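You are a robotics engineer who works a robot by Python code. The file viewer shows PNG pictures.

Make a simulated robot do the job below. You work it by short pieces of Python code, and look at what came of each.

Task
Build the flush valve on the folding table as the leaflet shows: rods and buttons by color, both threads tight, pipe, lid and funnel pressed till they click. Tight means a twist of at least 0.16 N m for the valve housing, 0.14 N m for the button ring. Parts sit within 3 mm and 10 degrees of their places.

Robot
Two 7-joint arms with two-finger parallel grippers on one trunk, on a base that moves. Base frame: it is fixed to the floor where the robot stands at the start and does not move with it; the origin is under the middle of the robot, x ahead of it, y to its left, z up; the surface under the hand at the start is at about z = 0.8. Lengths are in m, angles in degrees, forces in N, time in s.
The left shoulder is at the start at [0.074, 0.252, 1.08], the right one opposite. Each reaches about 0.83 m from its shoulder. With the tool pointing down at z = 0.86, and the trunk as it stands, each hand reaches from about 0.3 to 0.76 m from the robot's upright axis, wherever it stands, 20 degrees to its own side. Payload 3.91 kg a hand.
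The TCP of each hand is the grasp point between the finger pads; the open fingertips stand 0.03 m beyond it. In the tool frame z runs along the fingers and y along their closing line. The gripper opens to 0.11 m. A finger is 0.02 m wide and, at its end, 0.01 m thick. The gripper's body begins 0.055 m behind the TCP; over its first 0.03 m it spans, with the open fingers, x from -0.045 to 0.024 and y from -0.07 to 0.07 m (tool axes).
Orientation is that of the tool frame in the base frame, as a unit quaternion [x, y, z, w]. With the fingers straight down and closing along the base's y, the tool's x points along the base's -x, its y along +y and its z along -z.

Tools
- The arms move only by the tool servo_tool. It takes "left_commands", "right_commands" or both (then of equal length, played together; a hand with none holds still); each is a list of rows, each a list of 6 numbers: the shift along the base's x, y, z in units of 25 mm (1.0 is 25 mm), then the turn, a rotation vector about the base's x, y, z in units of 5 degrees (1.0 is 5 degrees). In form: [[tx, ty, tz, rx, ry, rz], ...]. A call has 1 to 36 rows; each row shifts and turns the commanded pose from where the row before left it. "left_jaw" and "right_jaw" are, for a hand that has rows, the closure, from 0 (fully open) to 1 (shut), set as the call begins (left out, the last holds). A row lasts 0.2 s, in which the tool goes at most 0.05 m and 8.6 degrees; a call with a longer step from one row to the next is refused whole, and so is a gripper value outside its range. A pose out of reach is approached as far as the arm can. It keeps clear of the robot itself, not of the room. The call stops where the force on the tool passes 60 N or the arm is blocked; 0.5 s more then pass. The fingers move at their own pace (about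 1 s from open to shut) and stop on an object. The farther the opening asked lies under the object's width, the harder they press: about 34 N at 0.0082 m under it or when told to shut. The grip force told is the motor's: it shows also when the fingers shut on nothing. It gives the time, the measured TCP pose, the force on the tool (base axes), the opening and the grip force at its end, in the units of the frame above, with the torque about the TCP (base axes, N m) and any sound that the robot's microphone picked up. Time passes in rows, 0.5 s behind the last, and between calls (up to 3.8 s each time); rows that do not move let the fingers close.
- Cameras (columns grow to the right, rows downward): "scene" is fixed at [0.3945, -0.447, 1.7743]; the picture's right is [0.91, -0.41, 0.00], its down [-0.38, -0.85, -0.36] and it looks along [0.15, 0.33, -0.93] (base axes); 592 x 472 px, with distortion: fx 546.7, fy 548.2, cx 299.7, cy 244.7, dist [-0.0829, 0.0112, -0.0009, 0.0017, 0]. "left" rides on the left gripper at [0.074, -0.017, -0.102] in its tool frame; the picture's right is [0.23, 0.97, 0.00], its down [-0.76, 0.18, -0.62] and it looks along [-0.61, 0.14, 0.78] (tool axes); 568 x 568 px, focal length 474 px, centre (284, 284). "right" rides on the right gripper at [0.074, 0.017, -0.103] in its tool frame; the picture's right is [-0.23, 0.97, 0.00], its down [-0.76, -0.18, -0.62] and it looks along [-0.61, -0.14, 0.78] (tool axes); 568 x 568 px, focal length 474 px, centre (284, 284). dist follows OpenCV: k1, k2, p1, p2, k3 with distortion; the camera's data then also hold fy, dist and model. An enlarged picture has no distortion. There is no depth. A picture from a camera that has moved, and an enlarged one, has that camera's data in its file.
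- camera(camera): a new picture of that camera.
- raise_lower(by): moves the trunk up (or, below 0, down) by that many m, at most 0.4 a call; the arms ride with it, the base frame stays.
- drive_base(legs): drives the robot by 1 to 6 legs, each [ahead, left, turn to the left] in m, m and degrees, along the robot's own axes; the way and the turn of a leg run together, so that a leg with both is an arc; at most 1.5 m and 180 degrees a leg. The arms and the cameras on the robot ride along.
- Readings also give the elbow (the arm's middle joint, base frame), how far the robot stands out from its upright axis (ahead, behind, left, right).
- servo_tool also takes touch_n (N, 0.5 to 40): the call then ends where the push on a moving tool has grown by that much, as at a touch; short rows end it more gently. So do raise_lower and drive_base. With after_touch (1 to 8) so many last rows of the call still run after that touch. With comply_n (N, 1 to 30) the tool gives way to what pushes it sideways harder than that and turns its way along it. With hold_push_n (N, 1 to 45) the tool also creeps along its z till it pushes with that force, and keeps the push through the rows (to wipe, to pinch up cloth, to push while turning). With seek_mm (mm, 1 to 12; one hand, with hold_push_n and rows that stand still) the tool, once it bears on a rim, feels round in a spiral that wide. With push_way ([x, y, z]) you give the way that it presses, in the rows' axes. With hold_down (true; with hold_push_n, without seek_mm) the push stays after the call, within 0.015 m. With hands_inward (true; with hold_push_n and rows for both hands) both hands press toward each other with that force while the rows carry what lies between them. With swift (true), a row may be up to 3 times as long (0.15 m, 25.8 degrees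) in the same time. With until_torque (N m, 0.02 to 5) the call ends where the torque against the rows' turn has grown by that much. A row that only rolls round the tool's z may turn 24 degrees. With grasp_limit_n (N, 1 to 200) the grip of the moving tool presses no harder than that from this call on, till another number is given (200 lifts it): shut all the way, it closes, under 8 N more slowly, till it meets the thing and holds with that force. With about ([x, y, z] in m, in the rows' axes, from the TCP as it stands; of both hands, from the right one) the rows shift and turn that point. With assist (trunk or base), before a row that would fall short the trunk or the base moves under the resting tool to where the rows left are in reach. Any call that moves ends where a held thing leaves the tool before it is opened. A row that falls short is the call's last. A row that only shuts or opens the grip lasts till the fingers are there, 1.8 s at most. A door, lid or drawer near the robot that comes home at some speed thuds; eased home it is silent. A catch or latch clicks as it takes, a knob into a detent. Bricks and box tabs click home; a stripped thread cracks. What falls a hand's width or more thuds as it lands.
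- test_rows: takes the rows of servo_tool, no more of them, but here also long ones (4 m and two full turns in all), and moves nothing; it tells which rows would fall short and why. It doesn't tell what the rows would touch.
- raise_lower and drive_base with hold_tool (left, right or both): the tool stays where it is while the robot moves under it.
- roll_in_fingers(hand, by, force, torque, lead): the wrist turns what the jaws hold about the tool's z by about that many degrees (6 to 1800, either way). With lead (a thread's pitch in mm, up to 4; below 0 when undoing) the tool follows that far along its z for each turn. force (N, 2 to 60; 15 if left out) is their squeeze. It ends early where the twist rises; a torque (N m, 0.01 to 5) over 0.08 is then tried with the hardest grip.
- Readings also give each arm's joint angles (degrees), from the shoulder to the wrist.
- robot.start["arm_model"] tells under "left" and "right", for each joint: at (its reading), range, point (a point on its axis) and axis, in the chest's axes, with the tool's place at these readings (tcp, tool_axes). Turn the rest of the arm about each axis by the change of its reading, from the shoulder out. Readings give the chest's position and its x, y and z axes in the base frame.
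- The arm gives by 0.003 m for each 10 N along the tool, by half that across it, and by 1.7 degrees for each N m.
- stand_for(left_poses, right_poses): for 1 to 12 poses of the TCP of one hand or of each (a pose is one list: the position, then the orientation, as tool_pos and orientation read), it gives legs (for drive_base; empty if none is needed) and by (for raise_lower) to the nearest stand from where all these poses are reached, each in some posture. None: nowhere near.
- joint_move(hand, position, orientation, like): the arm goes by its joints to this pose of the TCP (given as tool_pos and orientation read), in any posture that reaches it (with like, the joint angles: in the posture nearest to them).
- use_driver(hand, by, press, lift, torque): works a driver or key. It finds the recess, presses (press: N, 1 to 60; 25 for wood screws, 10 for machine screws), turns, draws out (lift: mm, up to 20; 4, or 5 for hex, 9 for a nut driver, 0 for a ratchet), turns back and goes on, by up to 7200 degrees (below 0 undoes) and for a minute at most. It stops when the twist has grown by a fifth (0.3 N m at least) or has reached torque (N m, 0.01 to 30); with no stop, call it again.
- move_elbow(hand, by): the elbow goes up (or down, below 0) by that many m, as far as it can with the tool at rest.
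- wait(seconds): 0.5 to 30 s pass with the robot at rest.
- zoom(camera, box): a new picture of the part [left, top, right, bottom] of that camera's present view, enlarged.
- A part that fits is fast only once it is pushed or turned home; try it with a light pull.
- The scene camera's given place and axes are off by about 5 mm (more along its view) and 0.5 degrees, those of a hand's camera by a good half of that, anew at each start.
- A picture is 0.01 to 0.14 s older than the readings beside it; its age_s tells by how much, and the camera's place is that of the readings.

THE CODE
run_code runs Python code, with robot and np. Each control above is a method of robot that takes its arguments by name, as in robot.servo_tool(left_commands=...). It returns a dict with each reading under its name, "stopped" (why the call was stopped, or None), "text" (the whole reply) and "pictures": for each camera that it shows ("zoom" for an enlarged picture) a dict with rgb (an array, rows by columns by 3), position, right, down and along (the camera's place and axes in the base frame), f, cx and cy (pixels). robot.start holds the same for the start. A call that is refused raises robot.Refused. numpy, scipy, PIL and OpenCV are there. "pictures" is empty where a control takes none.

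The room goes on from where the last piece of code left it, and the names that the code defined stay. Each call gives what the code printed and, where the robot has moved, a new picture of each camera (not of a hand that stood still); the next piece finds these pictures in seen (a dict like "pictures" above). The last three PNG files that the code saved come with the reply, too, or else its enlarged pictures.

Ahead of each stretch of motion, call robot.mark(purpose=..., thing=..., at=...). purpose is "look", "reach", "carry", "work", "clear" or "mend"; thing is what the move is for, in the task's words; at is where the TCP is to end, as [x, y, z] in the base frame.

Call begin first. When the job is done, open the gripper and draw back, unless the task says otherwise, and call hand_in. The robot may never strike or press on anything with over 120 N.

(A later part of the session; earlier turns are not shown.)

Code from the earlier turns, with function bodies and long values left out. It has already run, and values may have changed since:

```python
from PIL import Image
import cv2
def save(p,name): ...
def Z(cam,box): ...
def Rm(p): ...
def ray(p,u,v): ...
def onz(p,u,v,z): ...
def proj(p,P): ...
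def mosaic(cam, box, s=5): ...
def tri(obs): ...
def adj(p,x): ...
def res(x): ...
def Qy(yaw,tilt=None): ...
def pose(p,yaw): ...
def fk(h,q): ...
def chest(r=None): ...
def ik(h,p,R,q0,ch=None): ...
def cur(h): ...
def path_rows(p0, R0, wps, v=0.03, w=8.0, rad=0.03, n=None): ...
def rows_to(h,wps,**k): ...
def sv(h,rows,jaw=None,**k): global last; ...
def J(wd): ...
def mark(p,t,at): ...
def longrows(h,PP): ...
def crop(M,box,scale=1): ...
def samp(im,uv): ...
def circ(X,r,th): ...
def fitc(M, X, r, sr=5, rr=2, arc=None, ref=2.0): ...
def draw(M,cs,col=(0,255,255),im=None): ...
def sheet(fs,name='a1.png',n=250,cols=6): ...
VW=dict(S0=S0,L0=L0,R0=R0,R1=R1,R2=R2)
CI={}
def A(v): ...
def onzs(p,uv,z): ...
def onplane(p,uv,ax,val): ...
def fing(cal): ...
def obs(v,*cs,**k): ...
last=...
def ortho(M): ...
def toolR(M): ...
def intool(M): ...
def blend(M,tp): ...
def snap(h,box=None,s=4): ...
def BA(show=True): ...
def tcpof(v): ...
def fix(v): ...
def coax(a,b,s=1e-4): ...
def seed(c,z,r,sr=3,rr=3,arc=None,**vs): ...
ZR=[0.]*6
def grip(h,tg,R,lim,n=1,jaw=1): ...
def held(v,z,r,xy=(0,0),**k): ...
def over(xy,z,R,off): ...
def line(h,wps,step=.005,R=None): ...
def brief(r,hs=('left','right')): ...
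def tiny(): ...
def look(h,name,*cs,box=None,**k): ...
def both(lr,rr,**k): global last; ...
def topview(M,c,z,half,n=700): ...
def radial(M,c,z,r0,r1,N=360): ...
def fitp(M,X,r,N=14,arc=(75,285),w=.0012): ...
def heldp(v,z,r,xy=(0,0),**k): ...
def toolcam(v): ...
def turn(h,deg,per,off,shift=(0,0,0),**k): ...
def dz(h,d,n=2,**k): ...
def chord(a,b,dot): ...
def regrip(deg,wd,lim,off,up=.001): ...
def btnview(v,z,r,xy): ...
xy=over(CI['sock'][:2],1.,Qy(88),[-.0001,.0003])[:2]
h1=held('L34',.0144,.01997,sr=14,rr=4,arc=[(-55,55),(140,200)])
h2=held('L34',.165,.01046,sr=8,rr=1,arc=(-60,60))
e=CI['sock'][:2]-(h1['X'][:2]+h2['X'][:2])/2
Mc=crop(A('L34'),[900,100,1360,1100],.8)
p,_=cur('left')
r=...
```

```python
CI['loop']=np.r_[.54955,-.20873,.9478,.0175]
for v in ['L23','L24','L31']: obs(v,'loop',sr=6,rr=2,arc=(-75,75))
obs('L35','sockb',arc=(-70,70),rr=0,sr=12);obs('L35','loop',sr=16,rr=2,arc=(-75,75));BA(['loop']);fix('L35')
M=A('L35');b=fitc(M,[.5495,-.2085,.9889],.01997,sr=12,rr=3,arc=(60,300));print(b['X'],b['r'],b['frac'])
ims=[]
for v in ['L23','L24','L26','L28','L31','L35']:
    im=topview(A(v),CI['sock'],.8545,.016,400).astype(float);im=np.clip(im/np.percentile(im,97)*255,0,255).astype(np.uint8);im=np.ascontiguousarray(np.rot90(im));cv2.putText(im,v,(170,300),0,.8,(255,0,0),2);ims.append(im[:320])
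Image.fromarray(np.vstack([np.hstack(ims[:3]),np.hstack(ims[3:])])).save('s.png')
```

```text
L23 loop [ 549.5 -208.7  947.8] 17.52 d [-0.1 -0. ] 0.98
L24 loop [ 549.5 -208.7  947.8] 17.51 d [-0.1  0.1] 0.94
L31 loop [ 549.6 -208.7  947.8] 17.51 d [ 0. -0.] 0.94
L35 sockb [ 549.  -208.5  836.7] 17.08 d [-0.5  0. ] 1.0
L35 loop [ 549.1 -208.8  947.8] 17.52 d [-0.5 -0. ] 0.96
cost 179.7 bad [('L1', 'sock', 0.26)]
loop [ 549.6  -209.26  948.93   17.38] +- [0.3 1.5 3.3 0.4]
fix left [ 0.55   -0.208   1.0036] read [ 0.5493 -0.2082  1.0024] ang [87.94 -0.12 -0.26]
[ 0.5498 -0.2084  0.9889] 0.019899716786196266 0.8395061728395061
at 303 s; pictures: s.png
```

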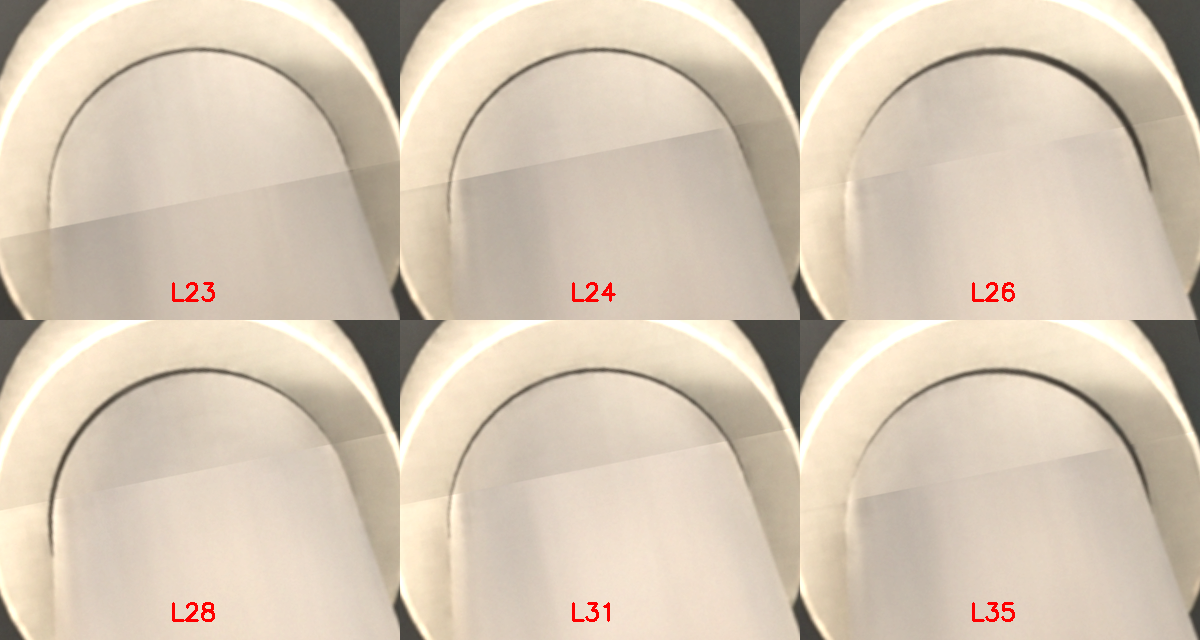

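```python
r=robot.wait(seconds=1);last={**last,**r};brief(r,['left']);print(r['text'][-120:])
def footview(vs):
    ims=[]
    for v in vs:
        im=topview(A(v),CI['sock'],.8545,.016,400).astype(float);im=np.clip(im/np.percentile(im,97)*255,0,255).astype(np.uint8);im=np.ascontiguousarray(np.rot90(im));cv2.putText(im,v,(170,300),0,.8,(255,0,0),2);ims.append(im[:320])
    Image.fromarray(np.hstack(ims)).save('s.png')
look('left','L36',('sockb',dict(arc=(-70,70),rr=0,sr=12)),('loop',dict(arc=(-75,75))))
footview(['L31','L35','L36'])
```

```text
left [0.5493, -0.2082, 1.0023] ang [87.9 -0.2 -0.2] F [-0.25, 0.1, 0.11] T [0.0, -0.01, 0.05] w 0.07 g 0.2 q [109  -3 -85  87 -93  94  -3]
]
chest position: [0.1651, -0.1089, 1.1917]
chest axes: [[0.9295, 0.0, -0.3688], [0.0, 1.0, 0.0], [0.3688, 0.0, 0.9295]]
L36 sockb [ 549.1 -208.5  836.8] 17.06 d [-0.5  0. ] 1.0
L36 loop [ 549.2 -209.3  948.9] 17.4 d [-0.4 -0. ] 0.96
cost 180.4 bad [('L1', 'sock', 0.26)]
sockb [ 549.53 -208.53  836.77   17.04] +- [0.1 0.1 0.3 0. ]
loop [ 549.58 -209.18  948.75   17.4 ] +- [0.3 1.4 3.2 0.3]
fix left [ 0.5499 -0.208   1.0034] read [ 0.5493 -0.2082  1.0023] ang [87.94 -0.12 -0.24]
at 304 s; pictures: scene, s.png
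```

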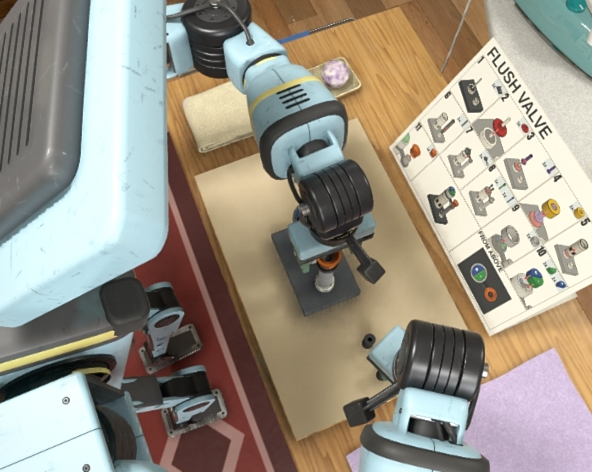

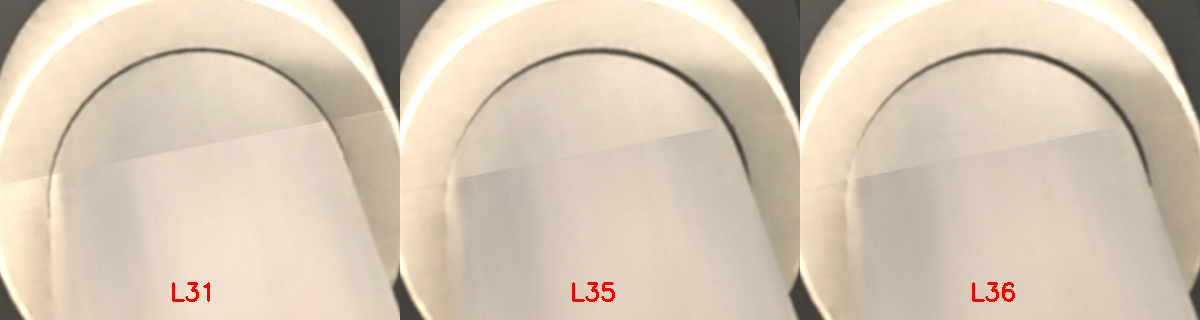

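```python
p,_=cur('left');mark('work','funnel and pipe',p+[0,0,.001])
sv('left',[ZR],jaw=J(.044))
r=sv('left',[ZR]*6,jaw=1,grasp_limit_n=1.5)
if r['left_gripper_width']>.0405: r=sv('left',[ZR]*6,jaw=1)
look('left','L37',('sockb',dict(arc=(-70,70),rr=0,sr=12)),('loop',dict(arc=(-75,75))))
footview(['L31','L36','L37'])
```

```text
left [0.5493, -0.2082, 1.0024] ang [87.9 -0.2 -0.2] F [-0.05, 0.01, -0.13] T [0.0, 0.01, 0.0] w 0.0443 g 0.1 q [109  -3 -85  87 -93  94  -3]
left [0.5492, -0.2082, 1.0024] ang [87.9 -0.1 -0.2] F [0.04, -0.03, 1.74] T [-0.02, -0.02, -0.01] w 0.0378 g 3.3 q [109  -3 -85  87 -93  94  -3]
L37 sockb [ 549.  -208.5  836.8] 17.09 d [-0.5  0. ] 1.0
L37 loop [ 549.1 -209.2  948.7] 17.42 d [-0.5 -0. ] 0.96
cost 181.1 bad [('L1', 'sock', 0.26)]
sockb [ 549.52 -208.53  836.79   17.04] +- [0.1 0.1 0.3 0. ]
loop [ 549.56 -209.13  948.64   17.41] +- [0.3 1.4 3.1 0.3]
fix left [ 0.5499 -0.2081  1.0036] read [ 0.5492 -0.2082  1.0024] ang [87.94 -0.13 -0.28]
at 307 s; pictures: scene, left, s.png
```

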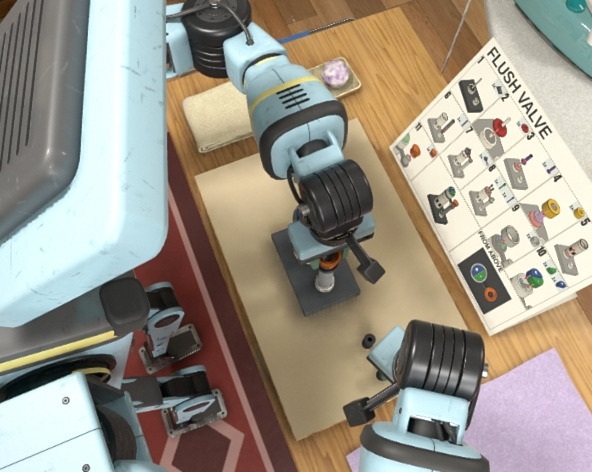

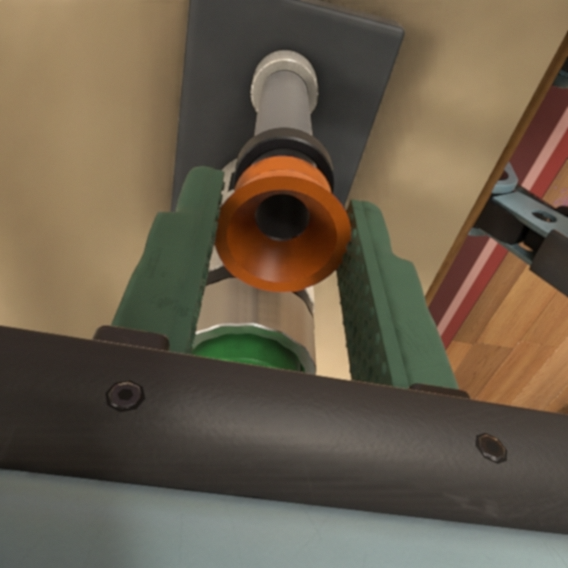

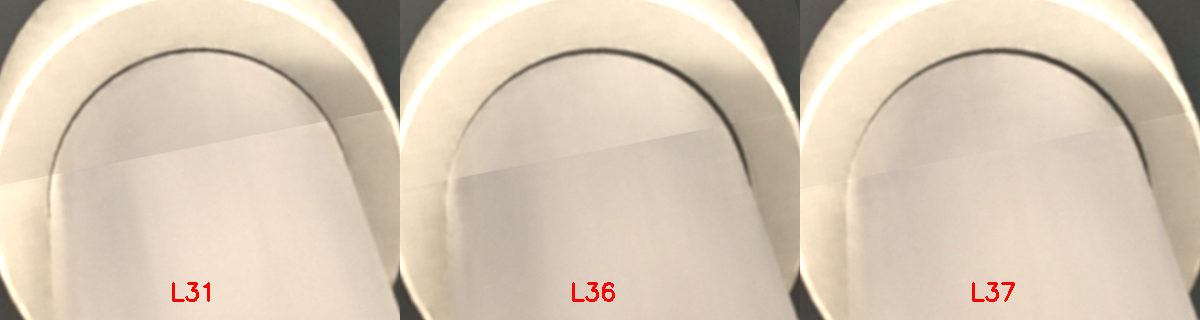

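```python
ok=False
for i in range(5):
    r=sv('left',[[0,0,(.0008 if i==0 else .0005)/.025,0,0,0]]+[ZR]*3)
    if 'heard' in r['text']:break
    if r['left_mean force'][2]<-1.2: ok=True;break
print(ok)
if ok: r=sv('left',[ZR],jaw=J(.07))
look('left','L38',('sockb',dict(arc=(-70,70),rr=0,sr=12)),('loop',dict(arc=(-75,75))))
b=fitc(A('L38'),[.5495,-.2085,.9889],.01997,sr=16,rr=4,arc=[(-55,55),(140,200)]);print(b['X'],b['r'],b['frac'])
footview(['L31','L37','L38'])
```

```text
left [0.55, -0.2075, 1.0007] ang [88.1 -0.1  0.1] F [-1.02, 0.45, 4.4] T [0.0, 0.04, -0.02] w 0.0381 g 2.4 q [109  -3 -86  87 -93  94  -3]
left [0.5502, -0.2072, 1.0006] ang [88.1 -0.1 -0.1] F [-0.04, 0.13, 2.39] T [-0.05, -0.02, 0.03] w 0.0381 g 2.2 q [109  -3 -86  86 -93  94  -3]
  stopped: None ['heard: pop']
False
L38 sockb [ 549.6 -208.1  836.8] 17.04 d [0.1 0.4] 1.0
L38 loop [ 549.7 -208.8  948.6] 17.35 d [0.1 0.3] 0.92
cost 181.7 bad [('L1', 'sock', 0.26)]
sockb [ 549.52 -208.52  836.79   17.04] +- [0.1 0.1 0.3 0. ]
loop [ 549.56 -209.13  948.64   17.4 ] +- [0.3 1.4 3.  0.3]
fix left [ 0.5501 -0.2075  1.0008] read [ 0.5502 -0.2072  1.0006] ang [88.06 -0.1  -0.09]
[ 0.5501 -0.2083  0.9889] 0.01977374771914902 0.8620689655172413
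at 308 s; pictures: scene, s.png
```

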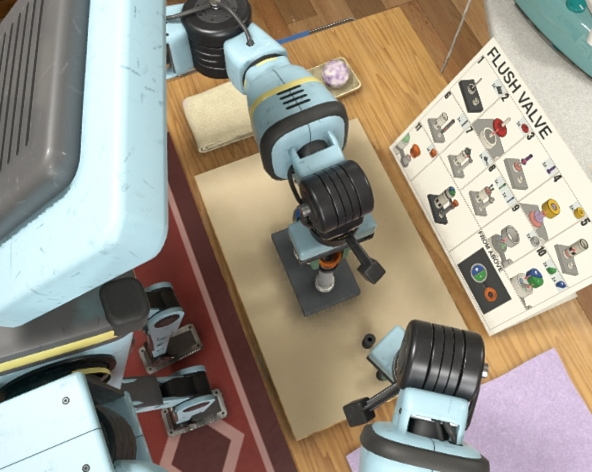

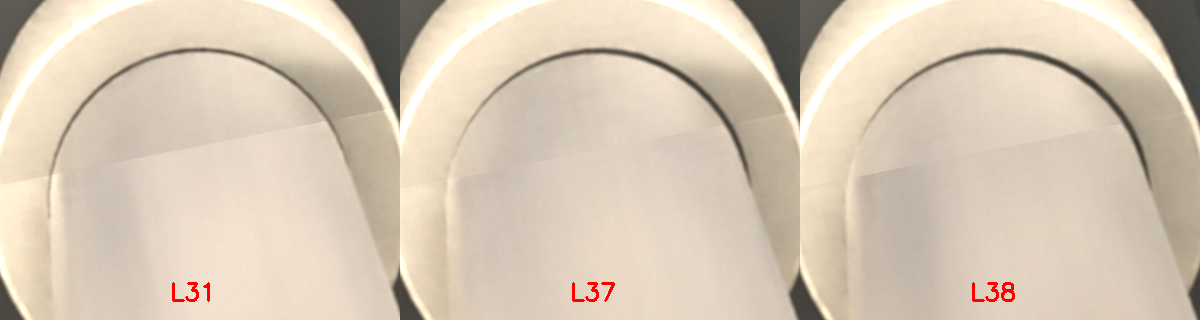

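```python
p,_=cur('left');mark('mend','pipe',np.r_[xy,1.001])
sv('left',[ZR]*2,jaw=1,grasp_limit_n=200);last['left_tool_pos']=p
xy=over(CI['sock'][:2],1.,Qy(88),[.0003,.0002])[:2]
r=sv('left',line('left',[np.r_[xy,1.010],np.r_[xy,1.033]],step=.004,R=Qy(88)),touch_n=6)
look('left','L39','gd2',('sockb',dict(arc=(-70,70),rr=0,sr=12)),('loop',dict(arc=(-75,75))),sr=20,rr=1)
h1=held('L39',.0122,.01997,sr=20,rr=5,arc=[(-55,55),(140,200)])
h2=held('L39',.1625,.01046,sr=10,rr=1,arc=(-60,60));print(h1['X'],h2['X'],CI['sock'])
e=CI['sock'][:2]-(h1['X'][:2]+h2['X'][:2])/2;print(e)
Mc=crop(A('L39'),[900,100,1360,1100],.8);Image.fromarray(draw(Mc,[(h2['X'],h2['r'])])).save('s.png')
```

```text
left [0.55, -0.2073, 1.0006] ang [88.1 -0.1 -0.1] F [-0.06, 0.37, 2.4] T [0.03, 0.02, -0.01] w 0.0369 g 30.9 q [109  -3 -86  87 -93  94  -3]
left [0.5498, -0.2098, 1.0325] ang [88.1 -0.1  0.1] F [-0.9, 0.9, -0.3] T [0.03, 0.0, 0.05] w 0.0371 g 30.6 q [111  -3 -83  86 -91  97  -3]
L39 gd2 [ 551.6 -150.   993.9] 2.91 d [-0.  -0.4] 0.98
L39 sockb [ 549.7 -208.9  836.8] 17.07 d [ 0.1 -0.3] 1.0
L39 loop [ 549.6 -209.4  948.6] 17.45 d [-0.  -0.3] 1.0
cost 183.0 bad [('L1', 'sock', 0.26)]
gd2 [ 551.63 -149.6   993.89    2.91] +- [0.1 0.1 0.3 0. ]
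sockb [ 549.52 -208.53  836.78   17.04] +- [0.1 0.1 0.3 0. ]
loop [ 549.56 -209.16  948.68   17.4 ] +- [0.2 0.9 2.  0.2]
fix left [ 0.5505 -0.209   1.0328] read [ 0.5498 -0.2098  1.0325] ang [88.06 -0.05 -0.07]
held: at given z [ 0.52  0.07 12.2 ] r 19.89 by radius [ 0.22  0.14 12.66] 0.95
held: at given z [  0.84   0.49 162.5 ] r 10.51 by radius [  1.18   0.42 161.3 ] 1.0
[ 0.5504 -0.2095  1.0206] [ 0.5502 -0.21    0.8703] [ 0.5495 -0.2085  0.8538  0.017 ]
[-0.0008  0.0013]
at 311 s; pictures: scene, left, s.png
```

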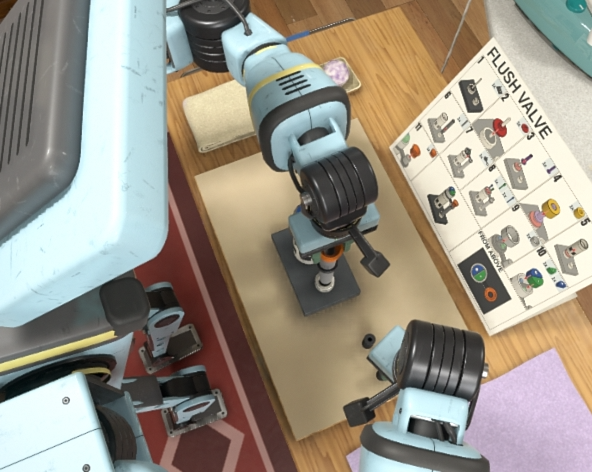

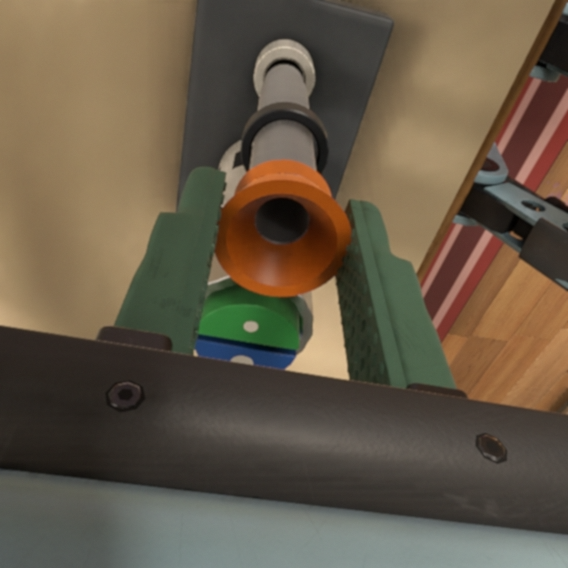

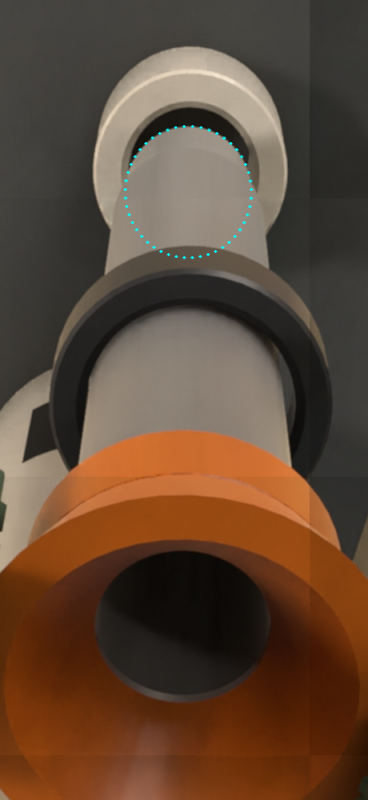

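```python
p,_=cur('left');done=False
r=sv('left',line('left',[p+np.r_[e*.7,-.008],np.r_[p[:2]+e*.7,1.0015]],step=.004),touch_n=8)
if not r['stopped']:
    r=sv('left',[[0,0,-.003/.025,0,0,0]]*4+[ZR]*5)
    if 'snap' in r['text'] and 'pop' not in r['text']:
        up=(r['left_mean force'][2]-8)/2.33/1000;mark('clear','funnel',[.50,0.0,1.09])
        r=sv('left',[[0,0,up/4/.025,0,0,0]]*4)
        if 'pop' not in r['text']:
            r=sv('left',[ZR],jaw=J(.07));done='pop' not in r['text']
print(done)
look('left','L40',('sockb',dict(arc=(-70,70),rr=0,sr=12)),('loop',dict(arc=(-75,75))))
b=fitc(A('L40'),[.5495,-.2085,.9889],.01997,sr=16,rr=4,arc=[(-55,55),(140,200)]);print(b['X'],b['r'],b['frac'])
footview(['L31','L36','L40'])
```

```text
left [0.5499, -0.2067, 1.0009] ang [88.1  0.   0. ] F [-0.5, 0.4, 2.1] T [-0.01, 0.02, -0.05] w 0.0371 g 30.7 q [109  -3 -86  87 -93  94  -3]
left [0.5483, -0.208, 0.9996] ang [88.2 -0.5 -0.5] F [1.96, 1.5, 25.58] T [0.0, -0.03, 0.01] w 0.0371 g 30.8 q [108  -3 -86  87 -94  94  -3]
  stopped: None ['heard: snap']
left [0.5484, -0.2078, 0.9996] ang [87.9 -0.4 -0.2] F [0.9, -1.8, 8.0] T [-0.14, -0.08, -0.04] w 0.0371 g 30.7 q [109  -2 -86  87 -94  94  -3]
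left [0.5498, -0.2079, 1.0026] ang [88.1 -0.5 -0.3] F [-0.39, 0.24, 0.06] T [0.0, 0.0, 0.01] w 0.0697 g 0.1 q [109  -2 -86  87 -94  94  -3]
True
L40 sockb [ 549.1 -208.9  836.8] 17.13 d [-0.5 -0.3] 1.0
L40 loop [ 549.2 -209.3  948.7] 17.5 d [-0.4 -0.1] 0.94
cost 184.6 bad [('L1', 'sock', 0.26)]
sockb [ 549.52 -208.53  836.79   17.05] +- [0.1 0.1 0.3 0. ]
loop [ 549.6  -209.35  949.16   17.36] +- [0.2 0.9 2.  0.2]
fix left [ 0.5497 -0.2081  1.0022] read [ 0.5498 -0.2079  1.0026] ang [88.09 -0.41 -0.39]
[ 0.5495 -0.2081  0.9889] 0.019994762583764245 0.8620689655172413
at 317 s; pictures: scene, left, s.png
```

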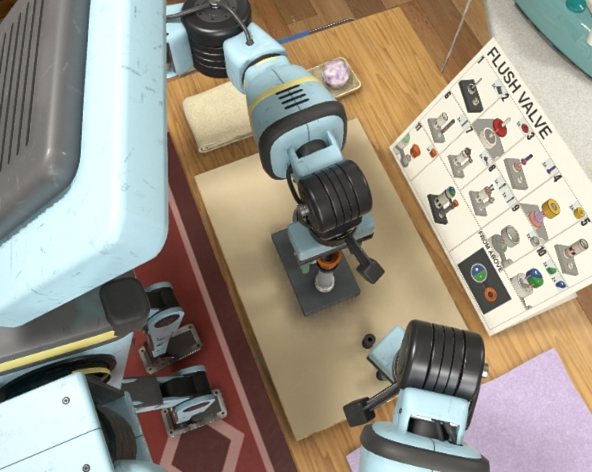

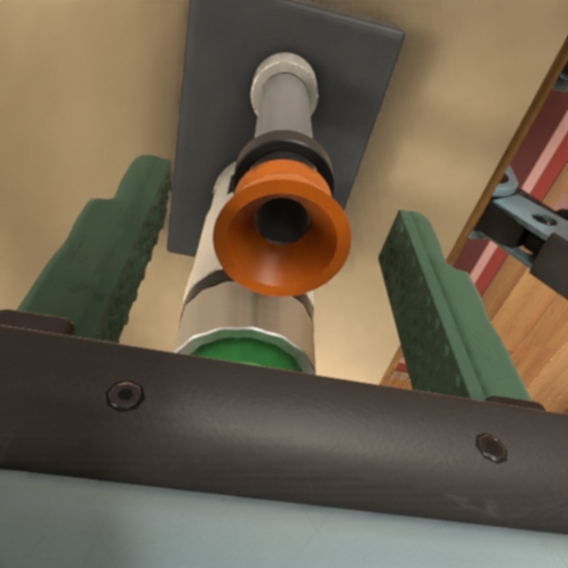

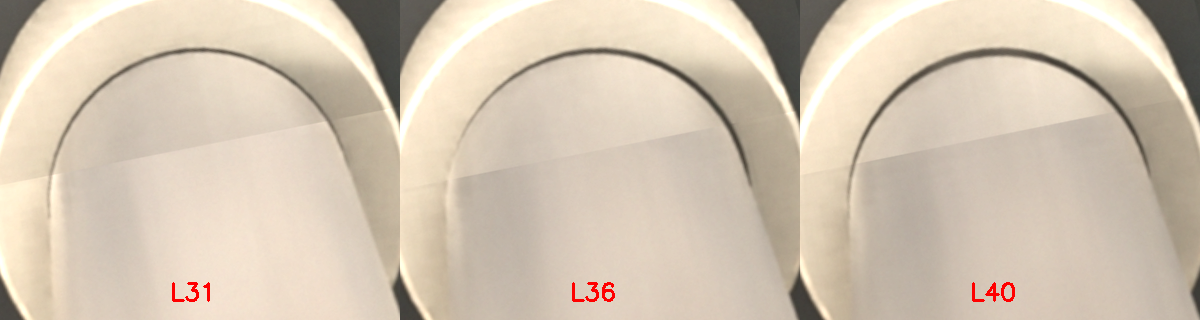

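```python
p,_=cur('left');mark('clear','funnel',[.50,0.0,1.09])
r=sv('left',rows_to('left',[(p+[0,0,.085],None),([.50,0.0,1.095],Qy(20))],rad=.03))
r=robot.wait(seconds=.5);last={**last,**r};brief(r)
VW['S4']=mosaic('scene',[190,115,490,440],4.5);save(crop(VW['S4'],[0,0,1375,1487],.6),'a1.png')
save(Z('scene',[258,190,375,320]),'a2.png')
for n,X,rad in [('funnel',[.5495,-.2085,.9889],.02),('green',[.5516,-.1496,.9937],.0029),('blue',[.552,-.1272,.9937],.005)]:
    f=fitc(A('S4'),X,rad,sr=5,rr=1,arc=(80,280) if n=='funnel' else None);print(n,f['X'],f['r'],f['frac'])
```

```text
left [0.5, 0.0001, 1.0891] ang [20.3  0.3 -0.3] F [0.0, 0.5, -0.2] T [0.02, 0.0, 0.0] w 0.0697 g 0.1 q [117  33 -77 123 -78 101 -68]
left [0.4998, 0.0003, 1.0893] ang [20.   0.8 -0.4] F [0.24, 0.1, 0.29] T [0.03, 0.0, 0.03] w 0.0697 g 0.0 q [117  33 -77 123 -78 101 -68]
right [0.5508, -0.4295, 1.0582] ang [20.   0.  -0.1] F [-0.14, 0.35, 0.02] T [0.02, -0.01, 0.0] w 0.0341 g 0.0 q [ 110   66  -76  119   95 -101   33]
funnel [ 0.5496 -0.2081  0.9889] 0.01999650224120208 1.0
green [ 0.5517 -0.1497  0.9937] 0.0029083393783978393 1.0
blue [ 0.5522 -0.1267  0.9937] 0.005124537918337068 1.0
at 321 s; pictures: scene, left, a1.png, a2.png
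```

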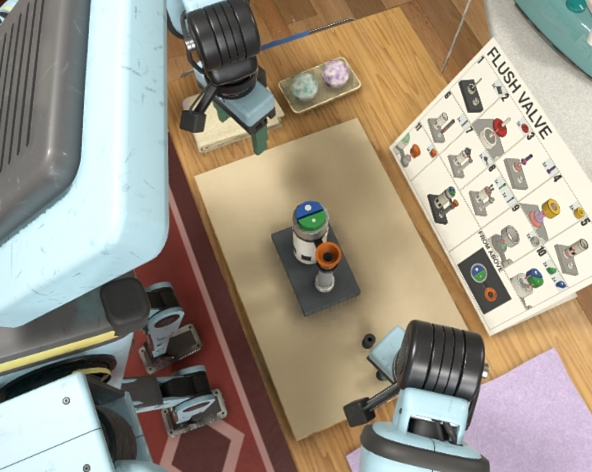

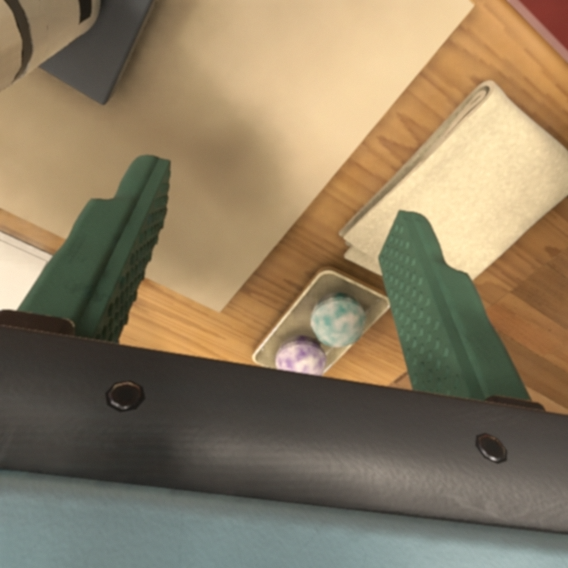

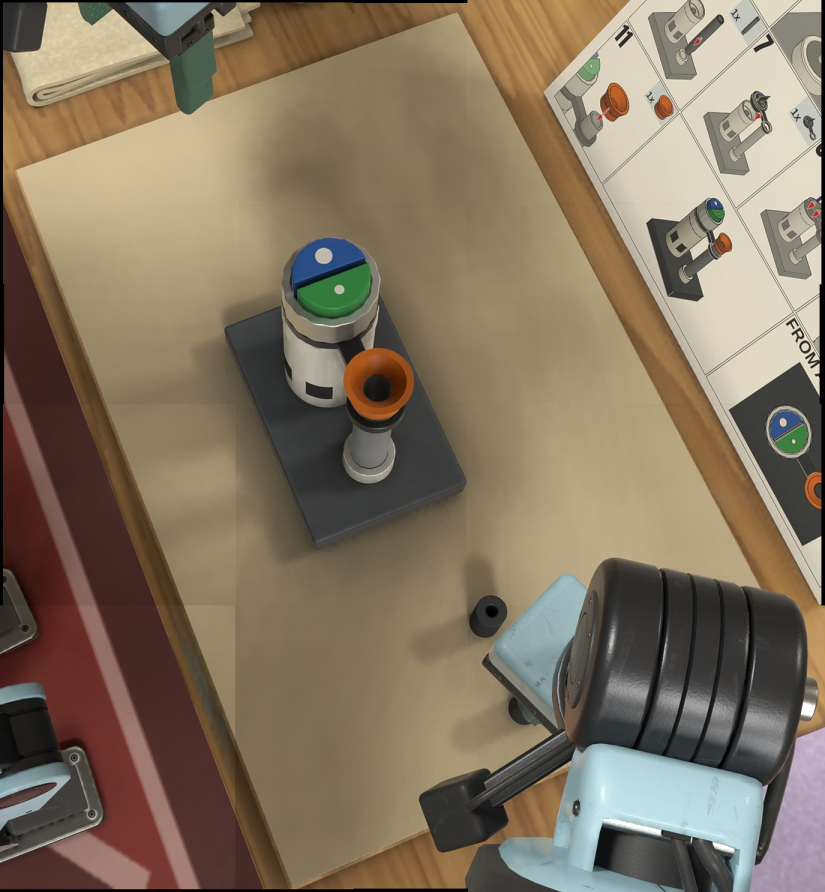

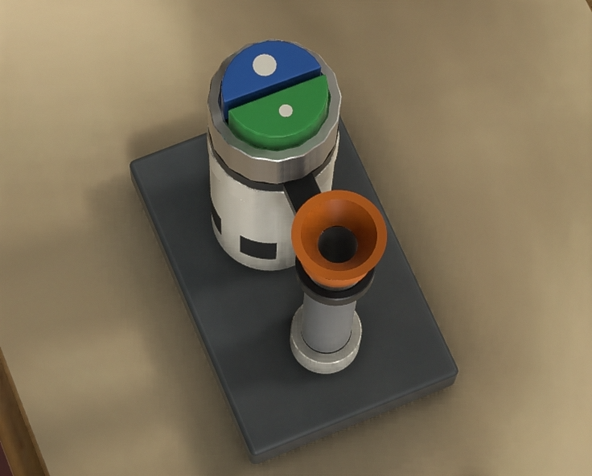

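Request:
hand_in()

```text
Handed in.
```

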